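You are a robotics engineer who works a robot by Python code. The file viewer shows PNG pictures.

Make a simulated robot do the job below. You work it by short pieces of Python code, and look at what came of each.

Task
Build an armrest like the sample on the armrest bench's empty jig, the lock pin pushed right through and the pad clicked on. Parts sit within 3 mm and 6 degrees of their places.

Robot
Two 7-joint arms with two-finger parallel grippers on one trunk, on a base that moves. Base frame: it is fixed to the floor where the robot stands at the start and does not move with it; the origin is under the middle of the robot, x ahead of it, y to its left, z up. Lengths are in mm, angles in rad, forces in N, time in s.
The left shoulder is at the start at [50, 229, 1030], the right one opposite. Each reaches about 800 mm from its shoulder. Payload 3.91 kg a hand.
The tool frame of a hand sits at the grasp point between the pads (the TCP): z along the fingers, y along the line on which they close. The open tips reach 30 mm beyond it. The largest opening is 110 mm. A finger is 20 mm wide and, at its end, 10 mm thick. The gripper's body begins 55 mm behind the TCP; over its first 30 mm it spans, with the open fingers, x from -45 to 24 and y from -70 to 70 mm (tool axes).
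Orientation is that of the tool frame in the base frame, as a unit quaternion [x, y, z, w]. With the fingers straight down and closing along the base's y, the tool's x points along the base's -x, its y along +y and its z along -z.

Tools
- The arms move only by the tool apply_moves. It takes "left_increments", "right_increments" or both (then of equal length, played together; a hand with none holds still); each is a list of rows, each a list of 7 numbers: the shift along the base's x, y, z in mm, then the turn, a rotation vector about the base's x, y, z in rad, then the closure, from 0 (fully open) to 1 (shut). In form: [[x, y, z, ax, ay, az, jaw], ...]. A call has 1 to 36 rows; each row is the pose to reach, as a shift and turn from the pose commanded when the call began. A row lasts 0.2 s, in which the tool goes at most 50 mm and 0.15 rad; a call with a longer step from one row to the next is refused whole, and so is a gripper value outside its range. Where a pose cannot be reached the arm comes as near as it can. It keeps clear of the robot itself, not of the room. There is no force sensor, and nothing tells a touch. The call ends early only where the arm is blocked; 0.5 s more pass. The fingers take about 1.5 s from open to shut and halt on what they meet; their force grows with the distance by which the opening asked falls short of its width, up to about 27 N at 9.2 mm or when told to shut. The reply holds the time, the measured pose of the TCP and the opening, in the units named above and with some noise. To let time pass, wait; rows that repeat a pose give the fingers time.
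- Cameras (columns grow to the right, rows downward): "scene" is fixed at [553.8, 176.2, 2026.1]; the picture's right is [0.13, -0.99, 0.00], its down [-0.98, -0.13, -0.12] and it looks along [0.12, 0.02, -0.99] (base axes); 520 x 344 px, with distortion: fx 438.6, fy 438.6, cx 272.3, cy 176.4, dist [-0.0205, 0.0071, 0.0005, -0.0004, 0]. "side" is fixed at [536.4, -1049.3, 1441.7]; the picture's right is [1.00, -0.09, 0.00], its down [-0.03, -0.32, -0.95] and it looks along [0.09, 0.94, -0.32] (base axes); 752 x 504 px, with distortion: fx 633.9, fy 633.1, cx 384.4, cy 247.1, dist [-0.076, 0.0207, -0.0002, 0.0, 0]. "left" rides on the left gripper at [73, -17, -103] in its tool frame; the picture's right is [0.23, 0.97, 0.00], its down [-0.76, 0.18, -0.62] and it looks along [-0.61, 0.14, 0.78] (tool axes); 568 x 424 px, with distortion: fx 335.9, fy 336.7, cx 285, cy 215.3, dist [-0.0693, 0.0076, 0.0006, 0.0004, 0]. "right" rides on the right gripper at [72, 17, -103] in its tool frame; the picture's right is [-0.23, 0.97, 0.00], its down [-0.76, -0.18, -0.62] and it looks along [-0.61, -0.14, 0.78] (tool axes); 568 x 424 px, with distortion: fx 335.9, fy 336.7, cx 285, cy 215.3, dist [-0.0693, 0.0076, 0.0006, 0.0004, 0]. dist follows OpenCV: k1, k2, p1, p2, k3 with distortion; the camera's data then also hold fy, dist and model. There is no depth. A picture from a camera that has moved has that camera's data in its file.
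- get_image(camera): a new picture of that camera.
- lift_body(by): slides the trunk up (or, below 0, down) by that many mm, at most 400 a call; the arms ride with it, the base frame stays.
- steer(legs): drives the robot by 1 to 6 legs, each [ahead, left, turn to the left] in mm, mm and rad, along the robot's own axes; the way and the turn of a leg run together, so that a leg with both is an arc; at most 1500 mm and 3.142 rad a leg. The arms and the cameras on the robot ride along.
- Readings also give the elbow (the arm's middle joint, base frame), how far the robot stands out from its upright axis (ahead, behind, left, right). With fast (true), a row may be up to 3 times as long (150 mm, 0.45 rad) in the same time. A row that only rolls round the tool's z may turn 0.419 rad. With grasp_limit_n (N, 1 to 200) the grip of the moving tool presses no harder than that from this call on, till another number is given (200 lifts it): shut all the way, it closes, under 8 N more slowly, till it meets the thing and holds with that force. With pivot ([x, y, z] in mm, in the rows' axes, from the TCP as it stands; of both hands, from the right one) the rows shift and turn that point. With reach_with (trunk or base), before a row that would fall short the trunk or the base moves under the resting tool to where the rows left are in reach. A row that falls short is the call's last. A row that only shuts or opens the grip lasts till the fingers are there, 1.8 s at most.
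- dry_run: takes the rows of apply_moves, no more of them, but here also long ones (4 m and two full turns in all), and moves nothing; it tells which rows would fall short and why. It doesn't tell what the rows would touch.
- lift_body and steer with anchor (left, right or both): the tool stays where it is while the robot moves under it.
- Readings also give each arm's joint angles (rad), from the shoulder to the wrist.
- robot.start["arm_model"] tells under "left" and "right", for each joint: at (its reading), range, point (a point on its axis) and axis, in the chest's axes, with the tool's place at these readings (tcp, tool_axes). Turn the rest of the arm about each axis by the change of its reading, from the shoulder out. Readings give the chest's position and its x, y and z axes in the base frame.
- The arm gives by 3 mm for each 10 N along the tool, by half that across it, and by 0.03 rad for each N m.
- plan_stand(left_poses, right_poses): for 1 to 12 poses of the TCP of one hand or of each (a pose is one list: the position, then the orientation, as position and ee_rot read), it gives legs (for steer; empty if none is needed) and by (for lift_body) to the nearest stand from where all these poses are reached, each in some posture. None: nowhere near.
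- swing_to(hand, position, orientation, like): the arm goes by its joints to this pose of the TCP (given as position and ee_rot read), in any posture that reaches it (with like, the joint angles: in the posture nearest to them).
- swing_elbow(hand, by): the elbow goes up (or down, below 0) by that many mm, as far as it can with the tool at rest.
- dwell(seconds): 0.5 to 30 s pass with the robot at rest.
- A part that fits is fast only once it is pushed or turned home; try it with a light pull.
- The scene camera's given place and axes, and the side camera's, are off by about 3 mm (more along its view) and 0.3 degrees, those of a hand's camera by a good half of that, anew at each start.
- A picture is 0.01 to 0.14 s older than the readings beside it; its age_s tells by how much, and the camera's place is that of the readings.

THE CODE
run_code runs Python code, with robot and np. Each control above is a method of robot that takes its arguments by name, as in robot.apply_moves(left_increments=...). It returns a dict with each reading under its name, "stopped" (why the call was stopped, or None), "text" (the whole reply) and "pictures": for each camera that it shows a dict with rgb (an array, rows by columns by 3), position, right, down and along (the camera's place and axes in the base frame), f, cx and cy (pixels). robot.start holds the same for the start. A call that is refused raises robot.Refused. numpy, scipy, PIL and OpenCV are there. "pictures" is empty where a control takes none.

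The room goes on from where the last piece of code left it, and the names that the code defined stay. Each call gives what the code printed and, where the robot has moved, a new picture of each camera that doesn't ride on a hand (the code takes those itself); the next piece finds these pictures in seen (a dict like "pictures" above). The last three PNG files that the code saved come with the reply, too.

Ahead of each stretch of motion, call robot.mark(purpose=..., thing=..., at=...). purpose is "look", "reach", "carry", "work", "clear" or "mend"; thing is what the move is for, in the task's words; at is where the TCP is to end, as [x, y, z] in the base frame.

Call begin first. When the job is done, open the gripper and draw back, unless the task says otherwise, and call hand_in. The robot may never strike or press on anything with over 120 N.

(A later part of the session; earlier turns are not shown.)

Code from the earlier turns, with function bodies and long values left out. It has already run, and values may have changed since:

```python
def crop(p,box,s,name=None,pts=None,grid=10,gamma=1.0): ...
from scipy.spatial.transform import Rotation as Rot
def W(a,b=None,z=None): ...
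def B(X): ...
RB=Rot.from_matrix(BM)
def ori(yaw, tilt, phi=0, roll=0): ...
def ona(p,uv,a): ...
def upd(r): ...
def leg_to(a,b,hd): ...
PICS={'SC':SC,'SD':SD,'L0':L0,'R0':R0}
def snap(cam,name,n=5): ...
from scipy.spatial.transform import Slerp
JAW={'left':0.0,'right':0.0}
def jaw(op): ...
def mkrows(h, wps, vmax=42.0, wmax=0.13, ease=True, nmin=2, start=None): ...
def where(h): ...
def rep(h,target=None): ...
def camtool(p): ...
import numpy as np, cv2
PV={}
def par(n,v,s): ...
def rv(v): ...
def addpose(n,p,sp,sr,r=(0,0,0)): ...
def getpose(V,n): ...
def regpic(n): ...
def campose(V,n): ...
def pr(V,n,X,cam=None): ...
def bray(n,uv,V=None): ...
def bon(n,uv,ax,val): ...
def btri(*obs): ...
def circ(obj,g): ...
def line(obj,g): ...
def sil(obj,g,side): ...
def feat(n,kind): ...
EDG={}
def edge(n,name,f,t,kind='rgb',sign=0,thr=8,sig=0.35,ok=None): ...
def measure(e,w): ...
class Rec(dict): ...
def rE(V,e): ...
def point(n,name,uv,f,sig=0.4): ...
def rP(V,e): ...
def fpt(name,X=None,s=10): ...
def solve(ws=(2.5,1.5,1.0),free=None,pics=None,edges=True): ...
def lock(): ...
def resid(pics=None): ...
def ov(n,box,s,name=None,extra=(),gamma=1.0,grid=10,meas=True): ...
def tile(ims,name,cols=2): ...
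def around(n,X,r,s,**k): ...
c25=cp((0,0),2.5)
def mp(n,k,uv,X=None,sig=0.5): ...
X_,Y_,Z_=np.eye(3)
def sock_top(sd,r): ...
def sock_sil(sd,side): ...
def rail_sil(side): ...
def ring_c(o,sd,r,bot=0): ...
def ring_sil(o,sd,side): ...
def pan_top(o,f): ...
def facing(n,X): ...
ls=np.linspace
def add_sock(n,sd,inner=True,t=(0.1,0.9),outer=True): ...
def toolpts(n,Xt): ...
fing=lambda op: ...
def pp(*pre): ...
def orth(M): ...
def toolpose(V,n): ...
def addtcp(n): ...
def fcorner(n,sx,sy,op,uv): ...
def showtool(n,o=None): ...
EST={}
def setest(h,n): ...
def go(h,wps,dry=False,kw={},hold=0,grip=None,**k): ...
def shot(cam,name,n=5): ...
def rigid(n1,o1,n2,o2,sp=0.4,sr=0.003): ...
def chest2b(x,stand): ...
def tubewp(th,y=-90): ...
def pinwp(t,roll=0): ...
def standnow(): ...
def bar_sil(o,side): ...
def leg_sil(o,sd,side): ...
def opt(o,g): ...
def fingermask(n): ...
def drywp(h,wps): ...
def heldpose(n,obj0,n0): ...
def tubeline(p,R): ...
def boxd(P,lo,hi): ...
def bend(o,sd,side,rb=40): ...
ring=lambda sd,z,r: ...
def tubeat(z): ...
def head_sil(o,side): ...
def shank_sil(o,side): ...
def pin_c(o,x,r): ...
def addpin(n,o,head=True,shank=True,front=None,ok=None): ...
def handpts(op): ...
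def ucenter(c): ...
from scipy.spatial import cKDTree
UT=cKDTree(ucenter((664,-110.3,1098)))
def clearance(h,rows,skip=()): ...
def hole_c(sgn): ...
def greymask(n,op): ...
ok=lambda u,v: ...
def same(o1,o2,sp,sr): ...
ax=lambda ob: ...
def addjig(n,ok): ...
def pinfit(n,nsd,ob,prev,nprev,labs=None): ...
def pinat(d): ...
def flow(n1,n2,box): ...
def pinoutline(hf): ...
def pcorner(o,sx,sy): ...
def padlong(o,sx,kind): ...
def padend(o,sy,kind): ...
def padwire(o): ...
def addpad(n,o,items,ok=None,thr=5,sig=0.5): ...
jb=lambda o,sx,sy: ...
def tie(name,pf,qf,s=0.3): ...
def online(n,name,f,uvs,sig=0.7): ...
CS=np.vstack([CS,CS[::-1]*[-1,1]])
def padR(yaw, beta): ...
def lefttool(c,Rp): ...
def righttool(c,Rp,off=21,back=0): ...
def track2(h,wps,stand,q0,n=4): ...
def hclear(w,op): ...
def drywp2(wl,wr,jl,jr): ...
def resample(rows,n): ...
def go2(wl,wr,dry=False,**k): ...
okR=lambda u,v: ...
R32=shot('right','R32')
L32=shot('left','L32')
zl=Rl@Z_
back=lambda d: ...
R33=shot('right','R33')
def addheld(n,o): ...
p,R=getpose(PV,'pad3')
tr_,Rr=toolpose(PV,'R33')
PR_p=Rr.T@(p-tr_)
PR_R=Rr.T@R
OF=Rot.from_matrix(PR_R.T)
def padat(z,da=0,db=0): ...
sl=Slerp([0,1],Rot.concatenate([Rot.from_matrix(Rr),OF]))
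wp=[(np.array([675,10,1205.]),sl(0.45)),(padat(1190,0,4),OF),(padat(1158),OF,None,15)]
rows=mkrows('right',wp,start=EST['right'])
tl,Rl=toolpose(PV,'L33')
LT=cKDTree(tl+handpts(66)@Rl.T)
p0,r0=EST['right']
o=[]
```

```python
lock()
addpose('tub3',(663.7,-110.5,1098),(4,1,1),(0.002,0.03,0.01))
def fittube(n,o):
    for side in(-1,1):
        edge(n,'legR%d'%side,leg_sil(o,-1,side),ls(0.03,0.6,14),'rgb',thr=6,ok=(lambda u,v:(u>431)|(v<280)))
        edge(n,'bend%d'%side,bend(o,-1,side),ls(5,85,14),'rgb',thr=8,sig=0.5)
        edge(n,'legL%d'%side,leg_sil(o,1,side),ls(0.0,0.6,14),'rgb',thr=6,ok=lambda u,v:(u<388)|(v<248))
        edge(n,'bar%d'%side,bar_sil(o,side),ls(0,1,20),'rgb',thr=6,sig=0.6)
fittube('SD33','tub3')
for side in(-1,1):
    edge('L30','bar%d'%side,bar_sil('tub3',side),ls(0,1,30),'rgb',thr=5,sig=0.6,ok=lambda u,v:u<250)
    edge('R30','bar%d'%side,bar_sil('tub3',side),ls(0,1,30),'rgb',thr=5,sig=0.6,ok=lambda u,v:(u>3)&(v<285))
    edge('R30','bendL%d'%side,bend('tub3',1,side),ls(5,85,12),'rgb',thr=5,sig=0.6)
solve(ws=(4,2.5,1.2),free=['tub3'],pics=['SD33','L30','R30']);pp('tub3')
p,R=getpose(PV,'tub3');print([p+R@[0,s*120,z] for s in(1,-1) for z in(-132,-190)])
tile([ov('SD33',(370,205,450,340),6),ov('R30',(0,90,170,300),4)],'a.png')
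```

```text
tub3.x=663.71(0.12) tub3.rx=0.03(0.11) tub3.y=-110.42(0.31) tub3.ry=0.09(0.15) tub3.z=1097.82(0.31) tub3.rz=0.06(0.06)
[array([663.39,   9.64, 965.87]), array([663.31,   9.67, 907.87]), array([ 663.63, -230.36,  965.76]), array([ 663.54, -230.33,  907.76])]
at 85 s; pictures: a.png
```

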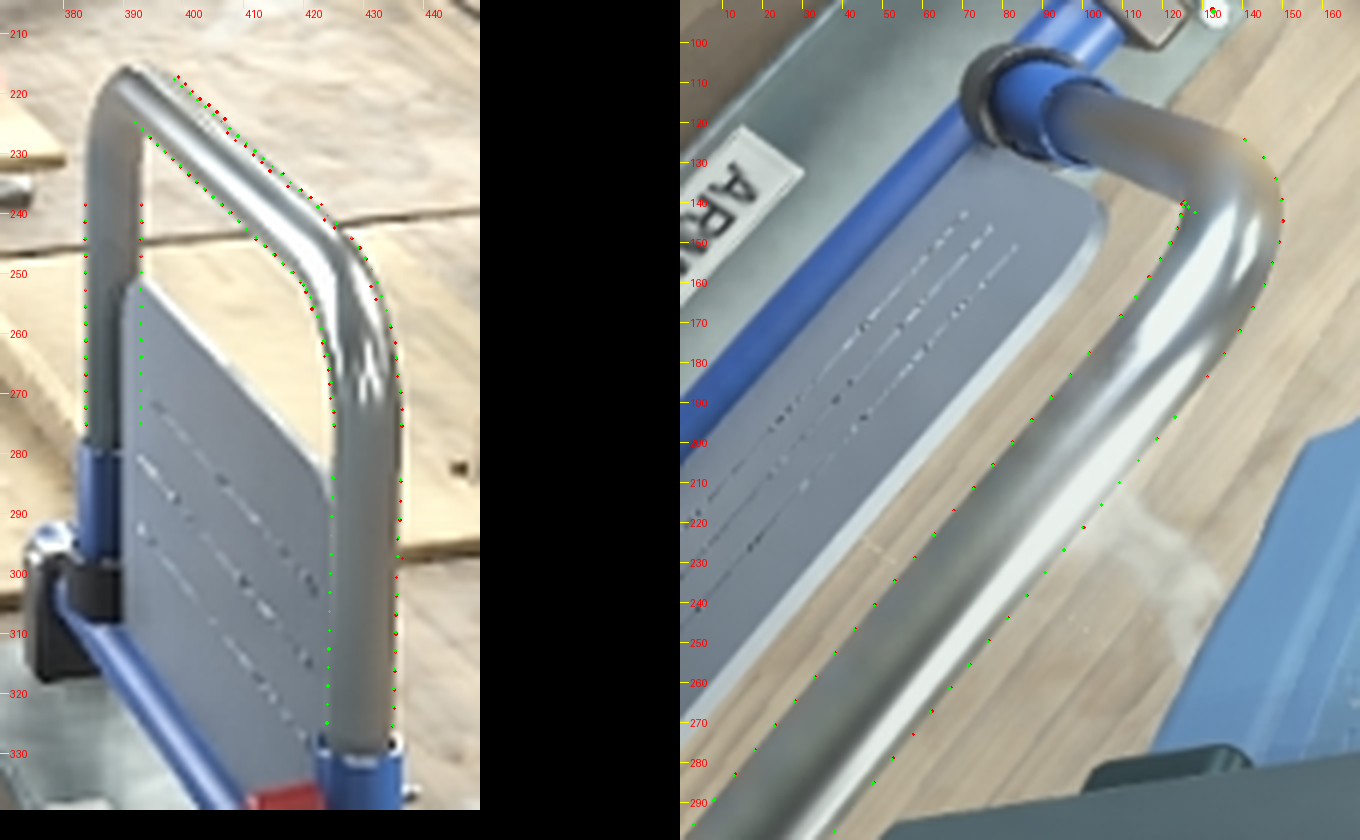

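```python
robot.mark(purpose='carry',thing='pad',at=[float(x) for x in W(padat(1135))])
go('right',wp)
R34=shot('right','R34');L34=shot('left','L34');SC34=shot('scene','SC34');SD34=shot('side','SD34')
p,R=heldpose('R34','pad3','R33');addpose('pad4',p,3,0.015,r=Rot.from_matrix(R).as_rotvec())
ov('SD34',(360,160,470,290),8,'a.png',extra=padwire('pad4'));ov('L34',(0,0,568,300),2.5,'b.png',extra=padwire('pad4'),grid=50);ov('SC34',(270,130,450,215),8,'c.png',extra=padwire('pad4'))
```

```text
right abz [ 662.88  -94.45 1164.2 ] open 49.3 q [ 2.28 -0.12 -2.    0.97 -0.72  1.62 -0.97] | dp [-0.99 -1.42  0.92] drot(deg) [-0.12  0.05 -0.14] chest [ 201.37   14.06 1134.6 ]
at 88 s; pictures: scene, side, a.png, b.png, c.png
```

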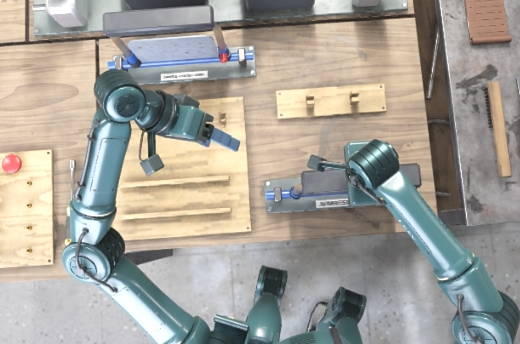

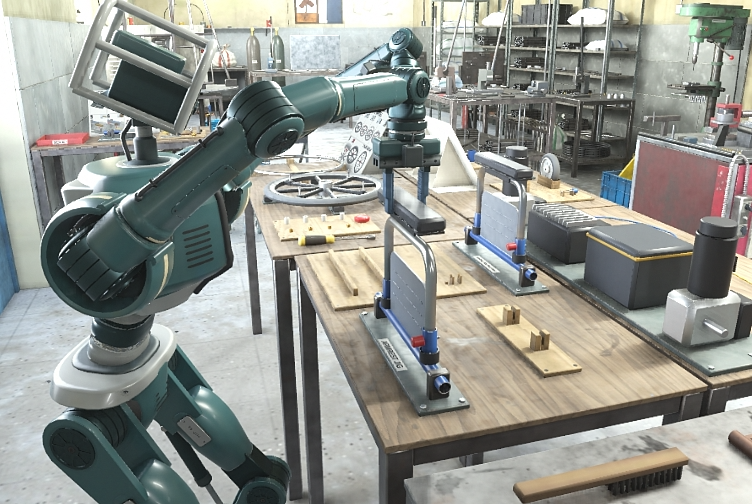

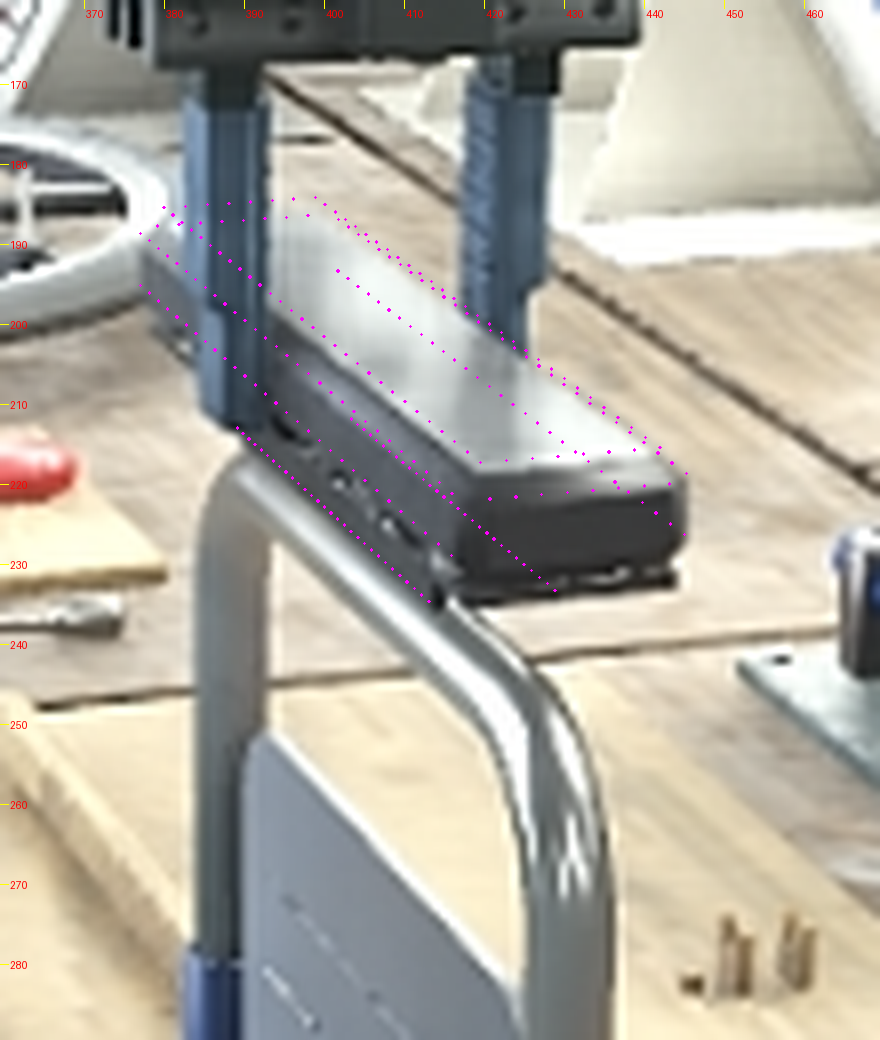

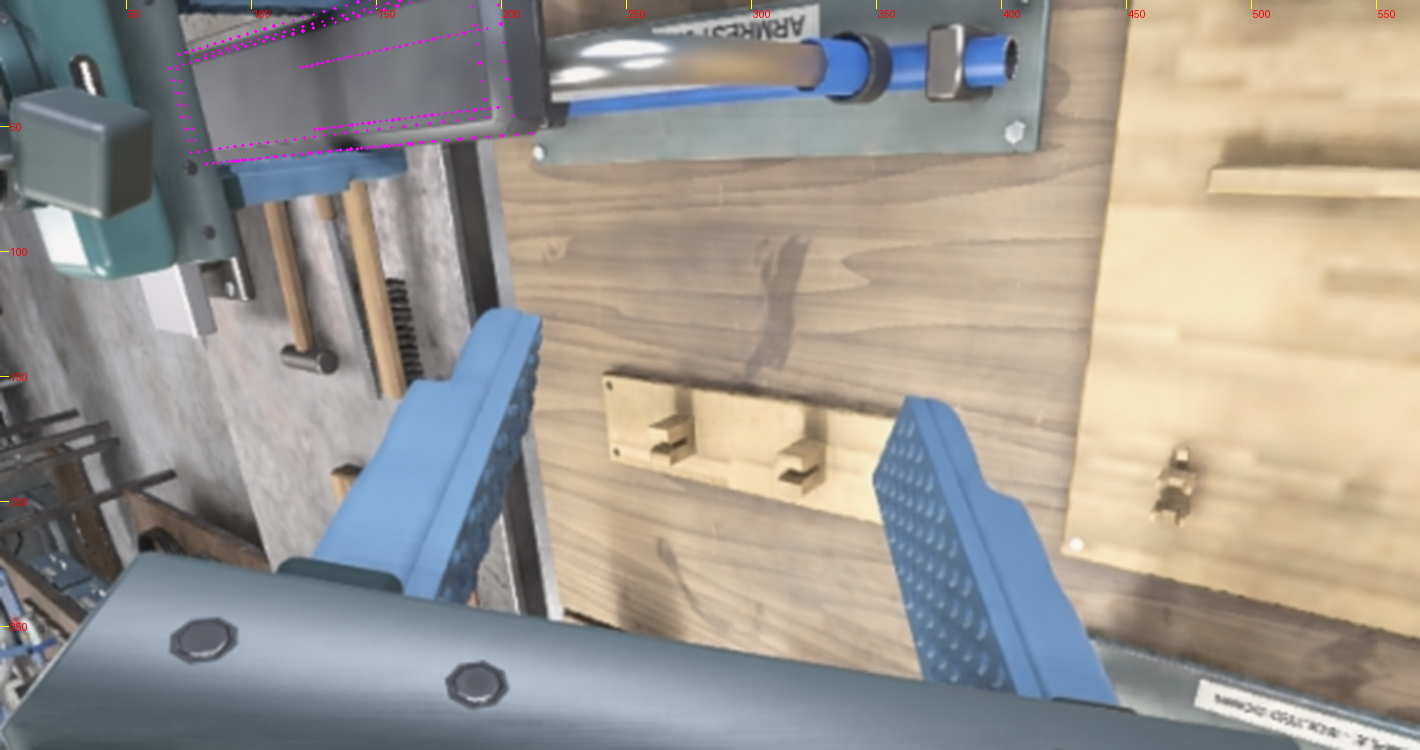

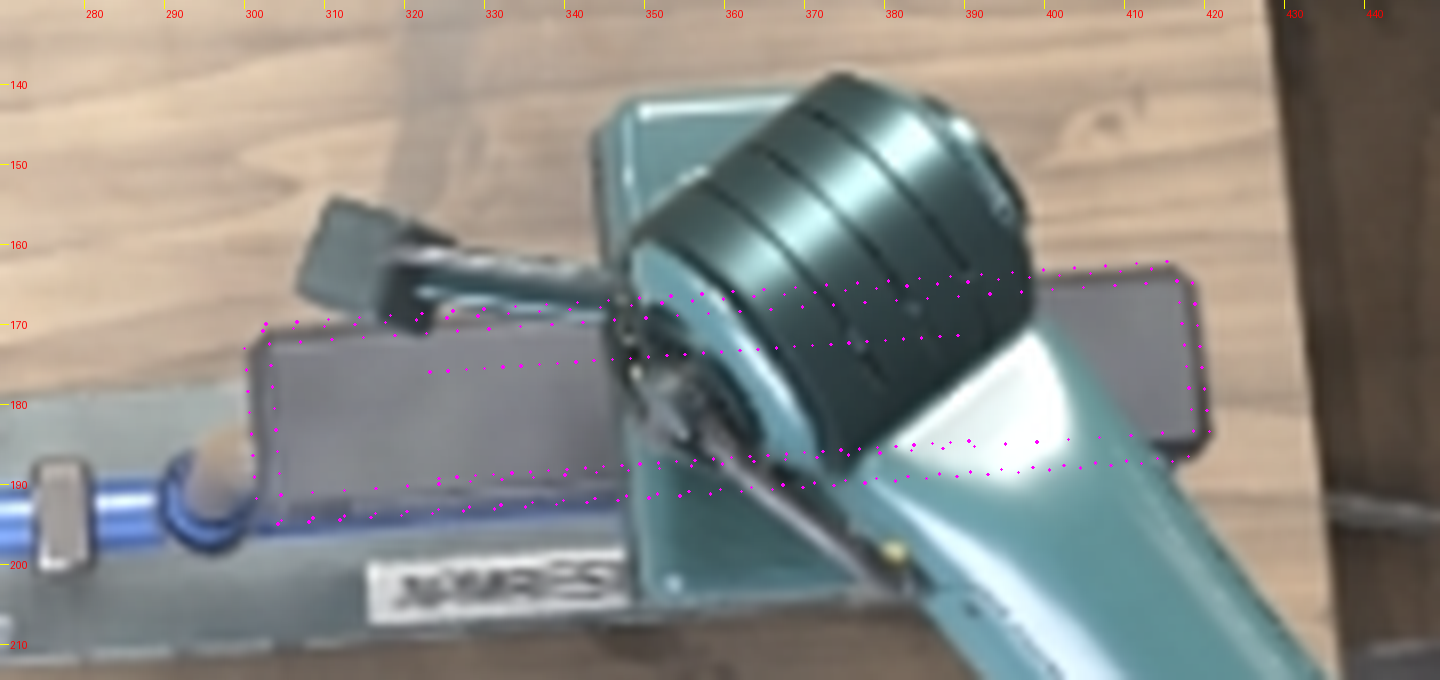

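```python
lock()
def padscene(k,o,first=True):
    Ln,Rn,SCn,SDn='L%d'%k,'R%d'%k,'SC%d'%k,'SD%d'%k
    mp(Ln,'boltFL',c25(1014,133));mp(Ln,'boardFR',c25(1076,545));mp(Ln,'boltFR',c25(540,152));mp(Ln,'standNR',c25(609,385));mp(Ln,'standFR',c25(616,452))
    for side in(-1,1): edge(Ln,'legL%d'%side,leg_sil('tub3',1,side),ls(0,0.6,10),'rgb',thr=5,sig=0.6)
    addheld(Rn,o)
    addpad(SCn,o,[('L',1,'cham'),('L',-1,'cham'),('E',-1,'cham'),('E',1,'cham')],ok=lambda u,v:(u<305)|((u>325)&(u<340))|(u>402)&(v<183))
    addpad(SDn,o,[('L',1,'top'),('L',-1,'top'),('E',-1,'top')],ok=lambda u,v:(u>394)&~((u>414)&(u<428)&(v<212)))
    edge(SDn,'endside',line(o,lambda V:((V['g.Wt']/2+V['g.ch'],-V['g.Lt']/2,-V['g.ch']),(V['g.Wt']/2+V['g.ch'],-V['g.Lt']/2,-V['g.sz']))),ls(0.1,0.9,6),'lum')
    addpad(Ln,o,[('E',1,'cham'),('L',1,'cham')],thr=4,sig=0.7,ok=lambda u,v:u>170)
padscene(34,'pad4');rigid('R33','pad3','R34','pad4',0.3,0.004)
solve(ws=(4,2),free=['pad4','L34','R34']);solve(ws=(1.2,));pp('pad4','tub3','jig.');resid(['R34','L34','SC34','SD34']);showtool('R34',OF)
print('pad-tube',getpose(PV,'pad4')[0]-getpose(PV,'tub3')[0],'sample pad - sample socket',getpose(PV,'padS')[0]-getpose(PV,'jigS')[0])
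tile([ov('L34',(150,0,260,70),8,extra=padwire('pad4'),gamma=0.7),ov('SD34',(370,175,460,245),8,extra=padwire('pad4'),gamma=0.7),ov('R34',(130,0,500,280),2.2,gamma=0.7,grid=50)],'a.png')
```

```text
pad4.x=663.43(0.28) pad4.rx=-0.13(0.13) pad4.y=-111.94(0.34) pad4.ry=0.00(0.36) pad4.z=1158.73(0.33) pad4.rz=0.00(0.09)
tub3.x=663.74(0.28) tub3.rx=0.02(0.11) tub3.y=-110.40(0.42) tub3.ry=0.09(0.18) tub3.z=1098.26(0.49) tub3.rz=0.06(0.07)
jig.x=663.67(0.20) jig.rx=0.01(0.03) jig.y=-110.45(0.18) jig.ry=0.01(0.03) jig.z=966.11(0.27) jig.rz=-0.06(0.04)
L34/legL-1 n4/10 m-0.01 s0.46; L34/legL1 n9/10 m0.00 s0.28; R34/pad4('L', -1, 'cham') n26/40 m0.09 s0.41; R34/pad4('L', 1, 'cham') n13/40 m0.00 s0.27; R34/pad4('L', -1, 'top') n19/40 m-0.02 s0.10; SC34/pad4('L', 1, 'cham') n6/24 m-0.15 s0.47; SC34/pad4('E', -1, 'cham') n8/8 m-0.25 s0.10; SC34/pad4('E', 1, 'cham') n8/8 m0.24 s0.16; SD34/pad4('L', 1, 'top') n16/24 m0.26 s0.30; SD34/pad4('L', -1, 'top') n14/24 m0.20 s0.09; SD34/pad4('E', -1, 'top') n8/8 m0.11 s0.26; SD34/endside n6/6 m0.09 s0.03; L34/pad4('E', 1, 'cham') n7/8 m-0.05 s0.15; L34/pad4('L', 1, 'cham') n4/24 m-0.19 s0.76; L34/boltFL [ 0.09 -0.39]; L34/boardFR [-0.01 -0.24]; L34/boltFR [-0.45 -0.04]; L34/standNR [0.12 0.08]; L34/standFR [0.1 0. ]; 

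tool R34 [ 663.6   -93.85 1164.54] [-0.08  0.05 -0.09]
pad-tube [-0.32 -1.55 60.47] sample pad - sample socket [  0.86   0.64 168.78]
at 88 s; pictures: a.png
```

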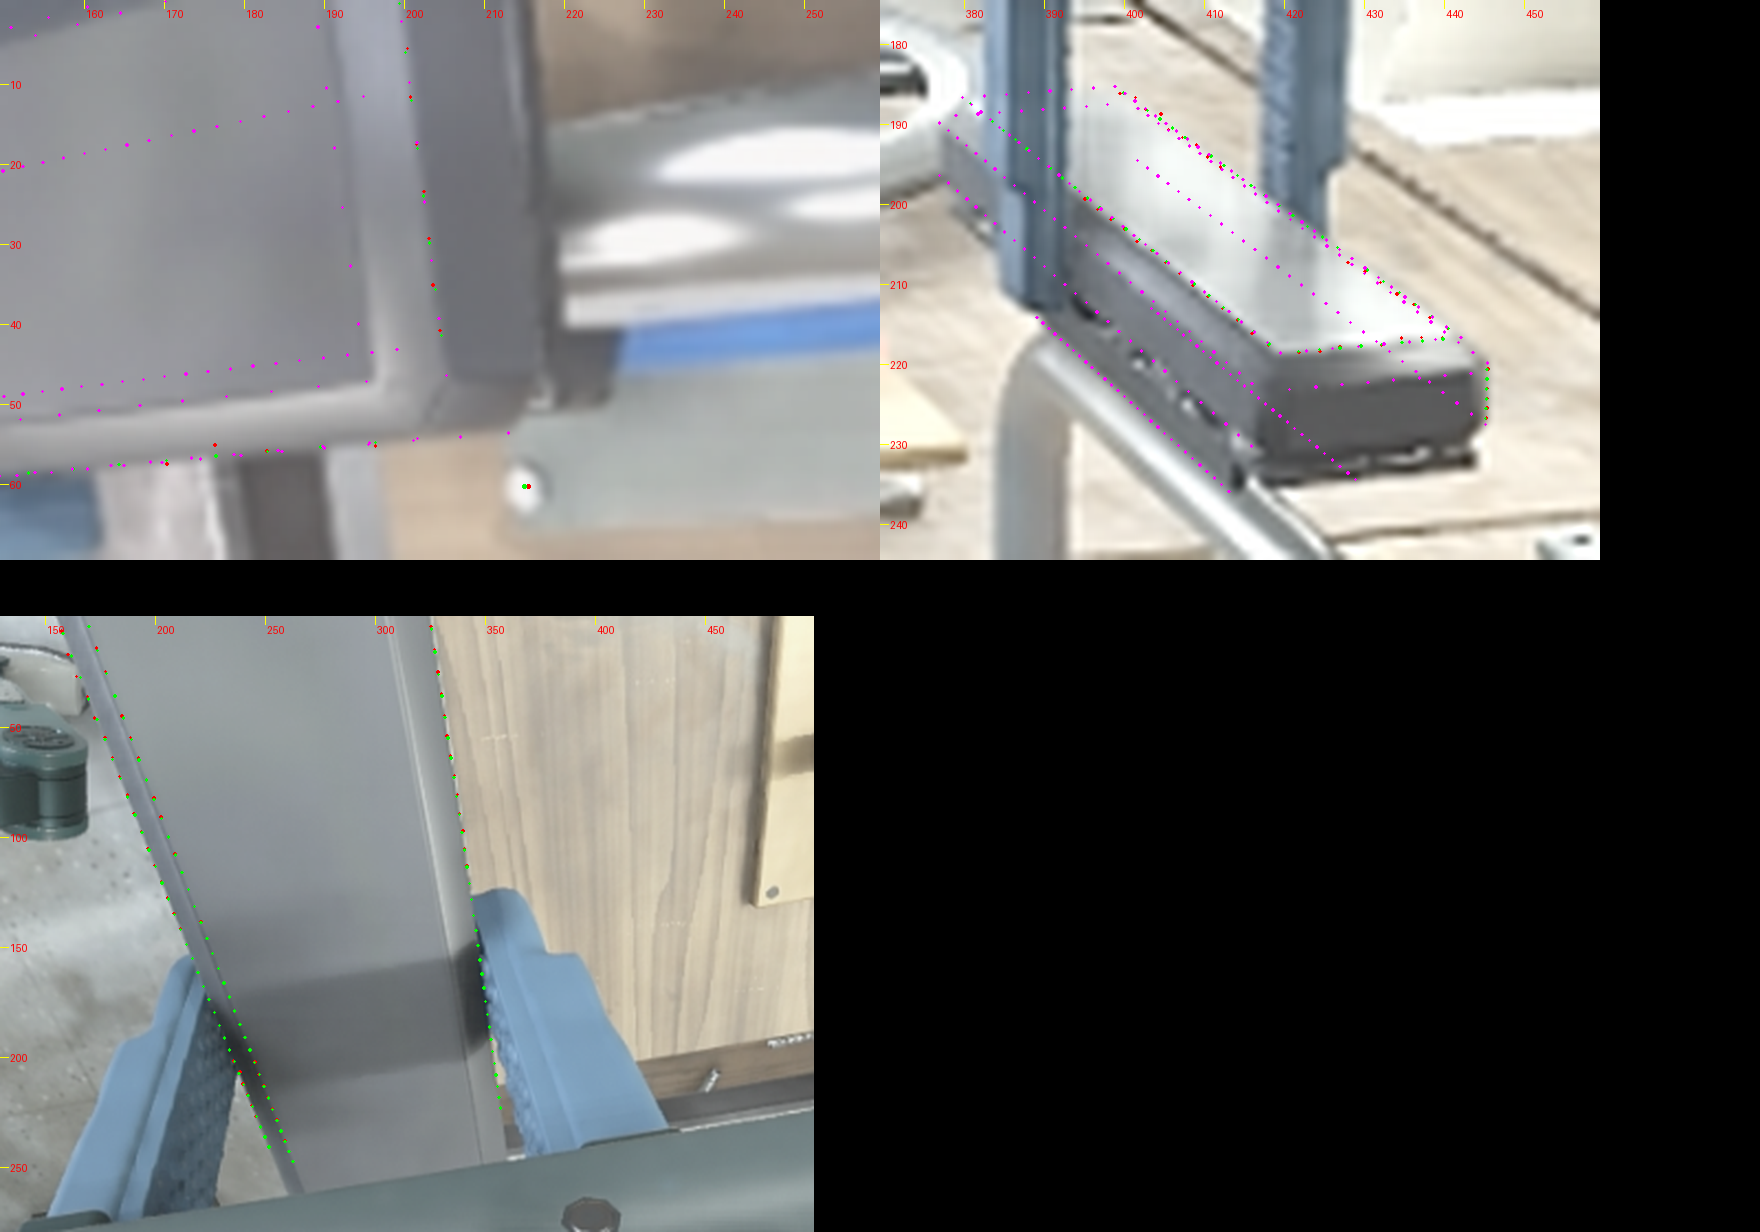

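```python
setest('right','R34');t34,Rt=toolpose(PV,'R34');p4=getpose(PV,'pad4')[0]
OF=Rot.from_rotvec([0.002,0,0.0005])*Rot.from_matrix(Rt)
def padat(z,da=0,db=0): return t34+np.array([663.7+da,-110.1+db,z])-p4
robot.mark(purpose='carry',thing='pad',at=[float(x) for x in W(padat(1134.9))])
go('right',[(padat(1153),OF,None,3),(padat(1134),OF,None,4)],ease=False)
def padcheck(k,o,prev,kprev):
    for c,nm in (('right','R'),('left','L'),('scene','SC'),('side','SD')): shot(c,nm+str(k))
    lock();p,R=heldpose('R%d'%k,prev,'R%d'%kprev);addpose(o,p,4,0.02,r=Rot.from_matrix(R).as_rotvec())
    padscene(k,o);rigid('R%d'%kprev,prev,'R%d'%k,o,1.5,0.02)
    solve(ws=(4,2,1.2),free=[o,'L%d'%k,'R%d'%k]);pp(o);showtool('R%d'%k,OF)
    p,R=getpose(PV,o);t,Rt=toolpose(PV,'R%d'%k);print('TCP in pad',R.T@(t-p),'pad-jig',p-getpose(PV,'jig')[0])
    tile([ov('L%d'%k,(150,0,280,75),6.5,extra=padwire(o),gamma=0.7),ov('SD%d'%k,(370,185,460,260),9,extra=padwire(o),gamma=0.7),ov('R%d'%k,(130,0,500,280),2.2,gamma=0.7,grid=50),ov('SC%d'%k,(280,145,430,215),5.5)],'a.png')
padcheck(35,'pad5','pad4',34)
```

```text
right abz [ 664.23  -92.27 1140.9 ] open 49.7 q [ 2.25 -0.11 -2.01  1.03 -0.73  1.57 -0.95] | dp [ 0.35 -0.27  1.1 ] drot(deg) [-0.05  0.23  0.08] chest [ 201.19   13.68 1134.6 ]
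pad5.x=663.00(0.18) pad5.rx=0.04(0.13) pad5.y=-110.19(0.26) pad5.ry=0.20(0.47) pad5.z=1135.76(0.24) pad5.rz=-0.04(0.08)

tool R35 [ 663.16  -91.88 1141.33] [-0.08  0.24  0.09]
TCP in pad [ 0.13 18.31  5.57] pad-jig [ -0.67   0.26 169.65]
at 90 s; pictures: scene, side, a.png
```

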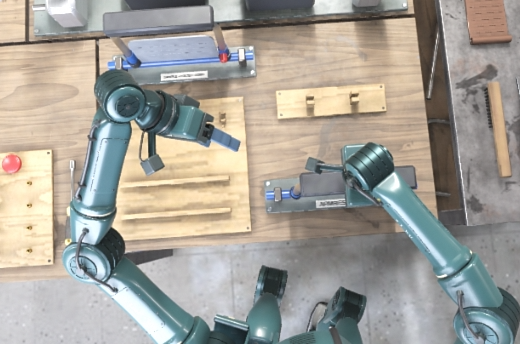

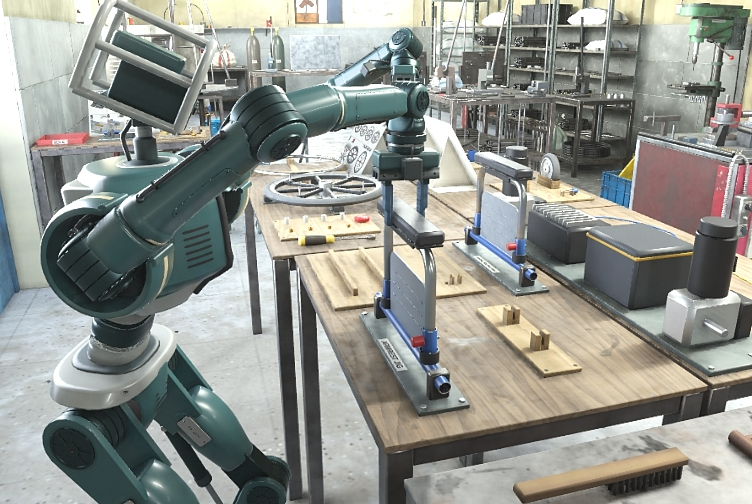

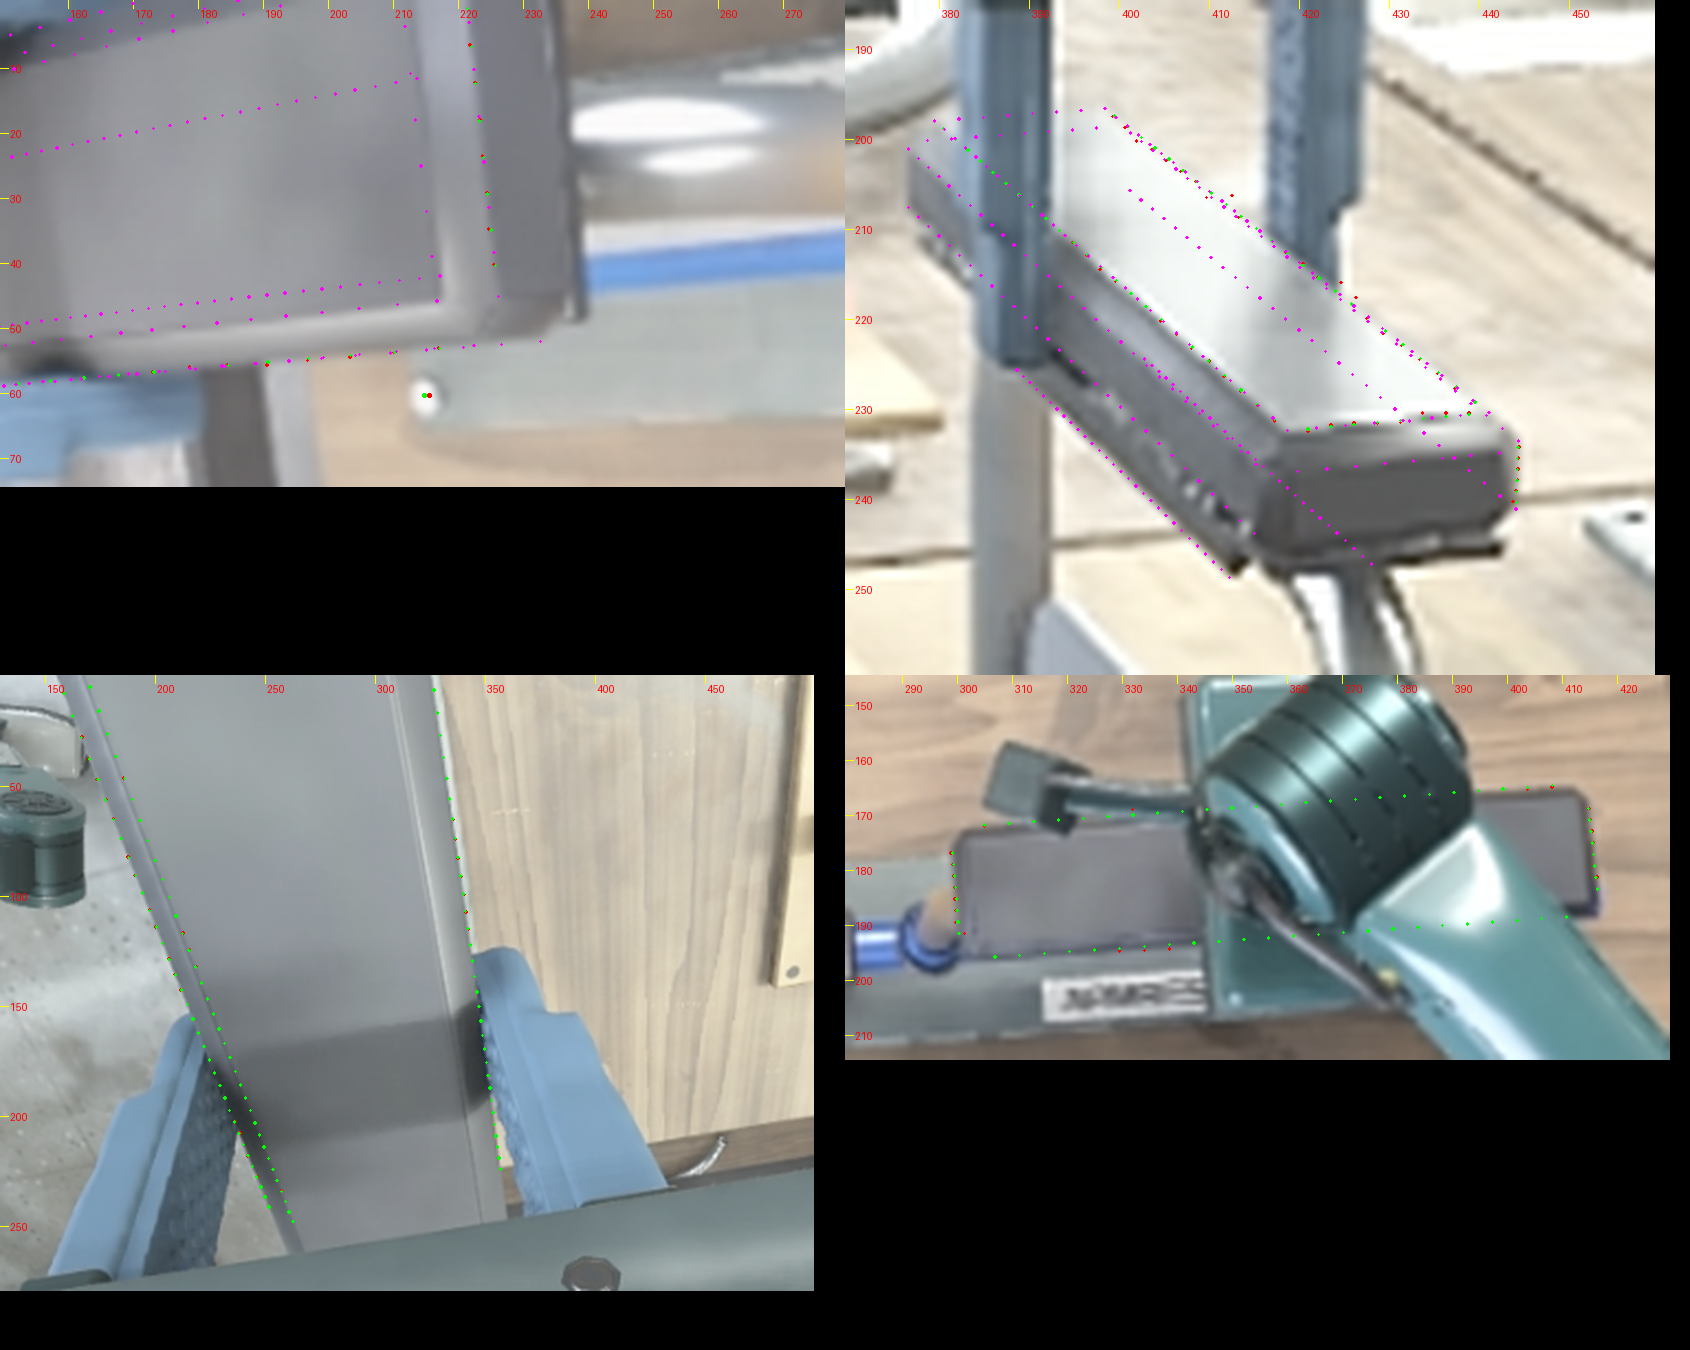

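```python
robot.mark(purpose='work',thing='pad',at=[float(x) for x in W(padat(1134.9))])
go('right',[(padat(1124.5,0.3),OF,None,2.5)],ease=False)
padcheck(36,'pad6','pad5',35)
```

```text
right abz [ 661.77  -91.28 1141.3 ] open 49.7 q [ 2.25 -0.1  -2.01  1.04 -0.74  1.55 -0.94] | dp [-2.4   0.73 11.  ] drot(deg) [-0.11 -0.42  0.08] chest [ 200.01   14.94 1135.1 ]
pad6.x=662.71(0.18) pad6.rx=0.12(0.13) pad6.y=-109.99(0.26) pad6.ry=-0.73(0.48) pad6.z=1135.98(0.24) pad6.rz=0.02(0.08)

tool R36 [ 662.71  -91.33 1140.94] [-0.13 -0.46 -0.01]
TCP in pad [ 0.07 18.67  4.92] pad-jig [ -0.96   0.47 169.87]
at 91 s; pictures: scene, side, a.png
```

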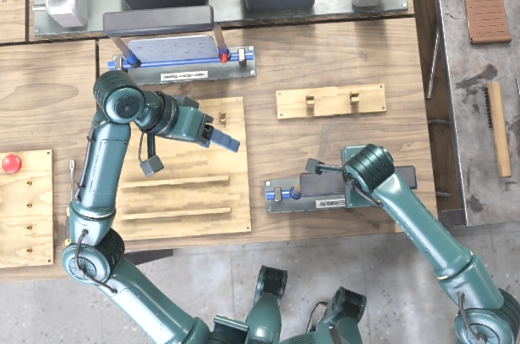

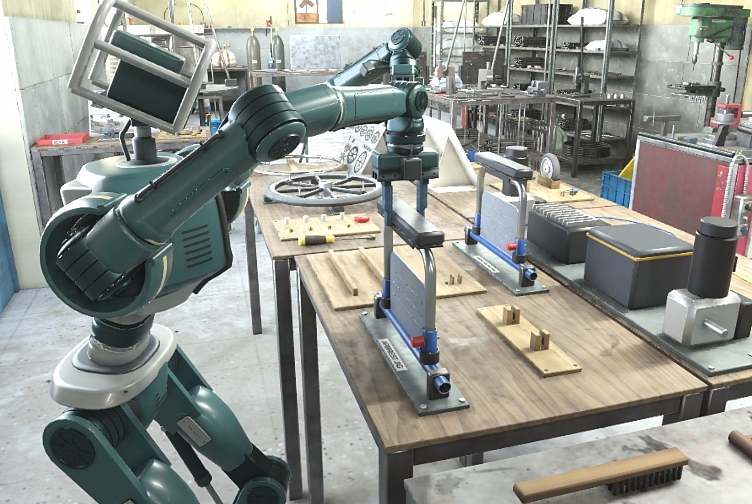

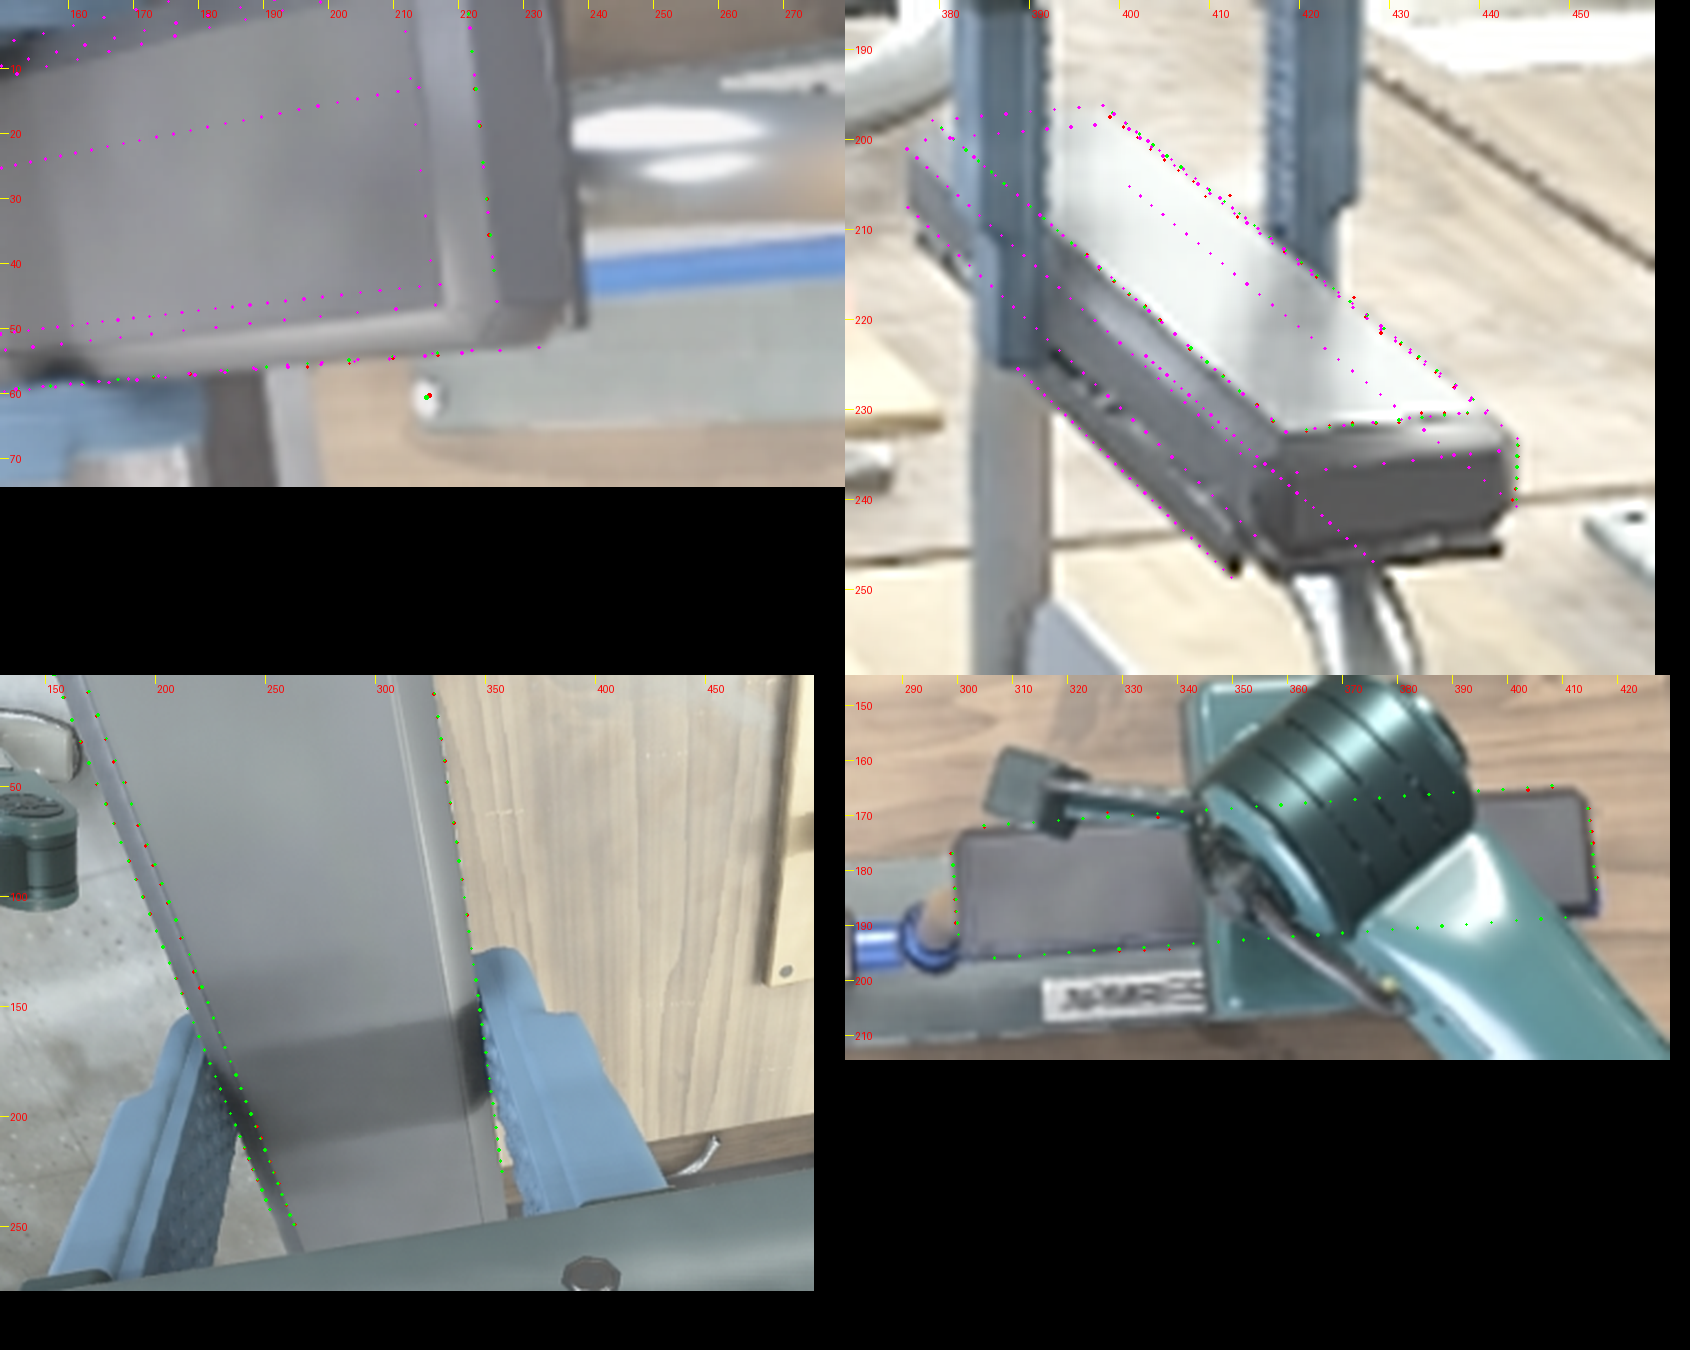

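```python
go('right',[(padat(1141,0.3),OF,None,3.3)],ease=False)
padcheck(37,'pad7','pad6',36)
print('side: pad end',flow('SD36','SD37',(415,228,447,244)),'tube bend',flow('SD36','SD37',(417,250,438,275)),'pin',flow('SD36','SD37',(408,332,426,350)))
print('left cam: pad',flow('L36','L37',(205,10,236,56)),'tube',flow('L36','L37',(243,8,300,34)))
tile([crop(PICS['SD36'],(370,190,460,360),6),crop(PICS['SD37'],(370,190,460,360),6)],'b.png')
```

```text
right abz [ 663.7   -91.35 1143.6 ] open 49.7 q [ 2.25 -0.11 -2.    1.03 -0.74  1.57 -0.95] | dp [-0.48  0.65 -3.2 ] drot(deg) [ 0.17 -0.04  0.  ] chest [ 202.27   13.47 1134.8 ]
pad7.x=663.73(0.18) pad7.rx=0.23(0.13) pad7.y=-110.14(0.26) pad7.ry=-0.35(0.47) pad7.z=1138.31(0.23) pad7.rz=-0.01(0.08)

tool R37 [ 663.74  -91.64 1143.09] [ 0.15 -0.09 -0.08]
TCP in pad [ 0.04 18.53  4.7 ] pad-jig [  0.06   0.31 172.21]
side: pad end [ 0.68 -1.  ] tube bend [ 0.74 -0.64] pin [-0.25 -0.8 ]
left cam: pad [-2.1   0.07] tube [-0.3  -0.59]
at 92 s; pictures: scene, side, a.png, b.png
```

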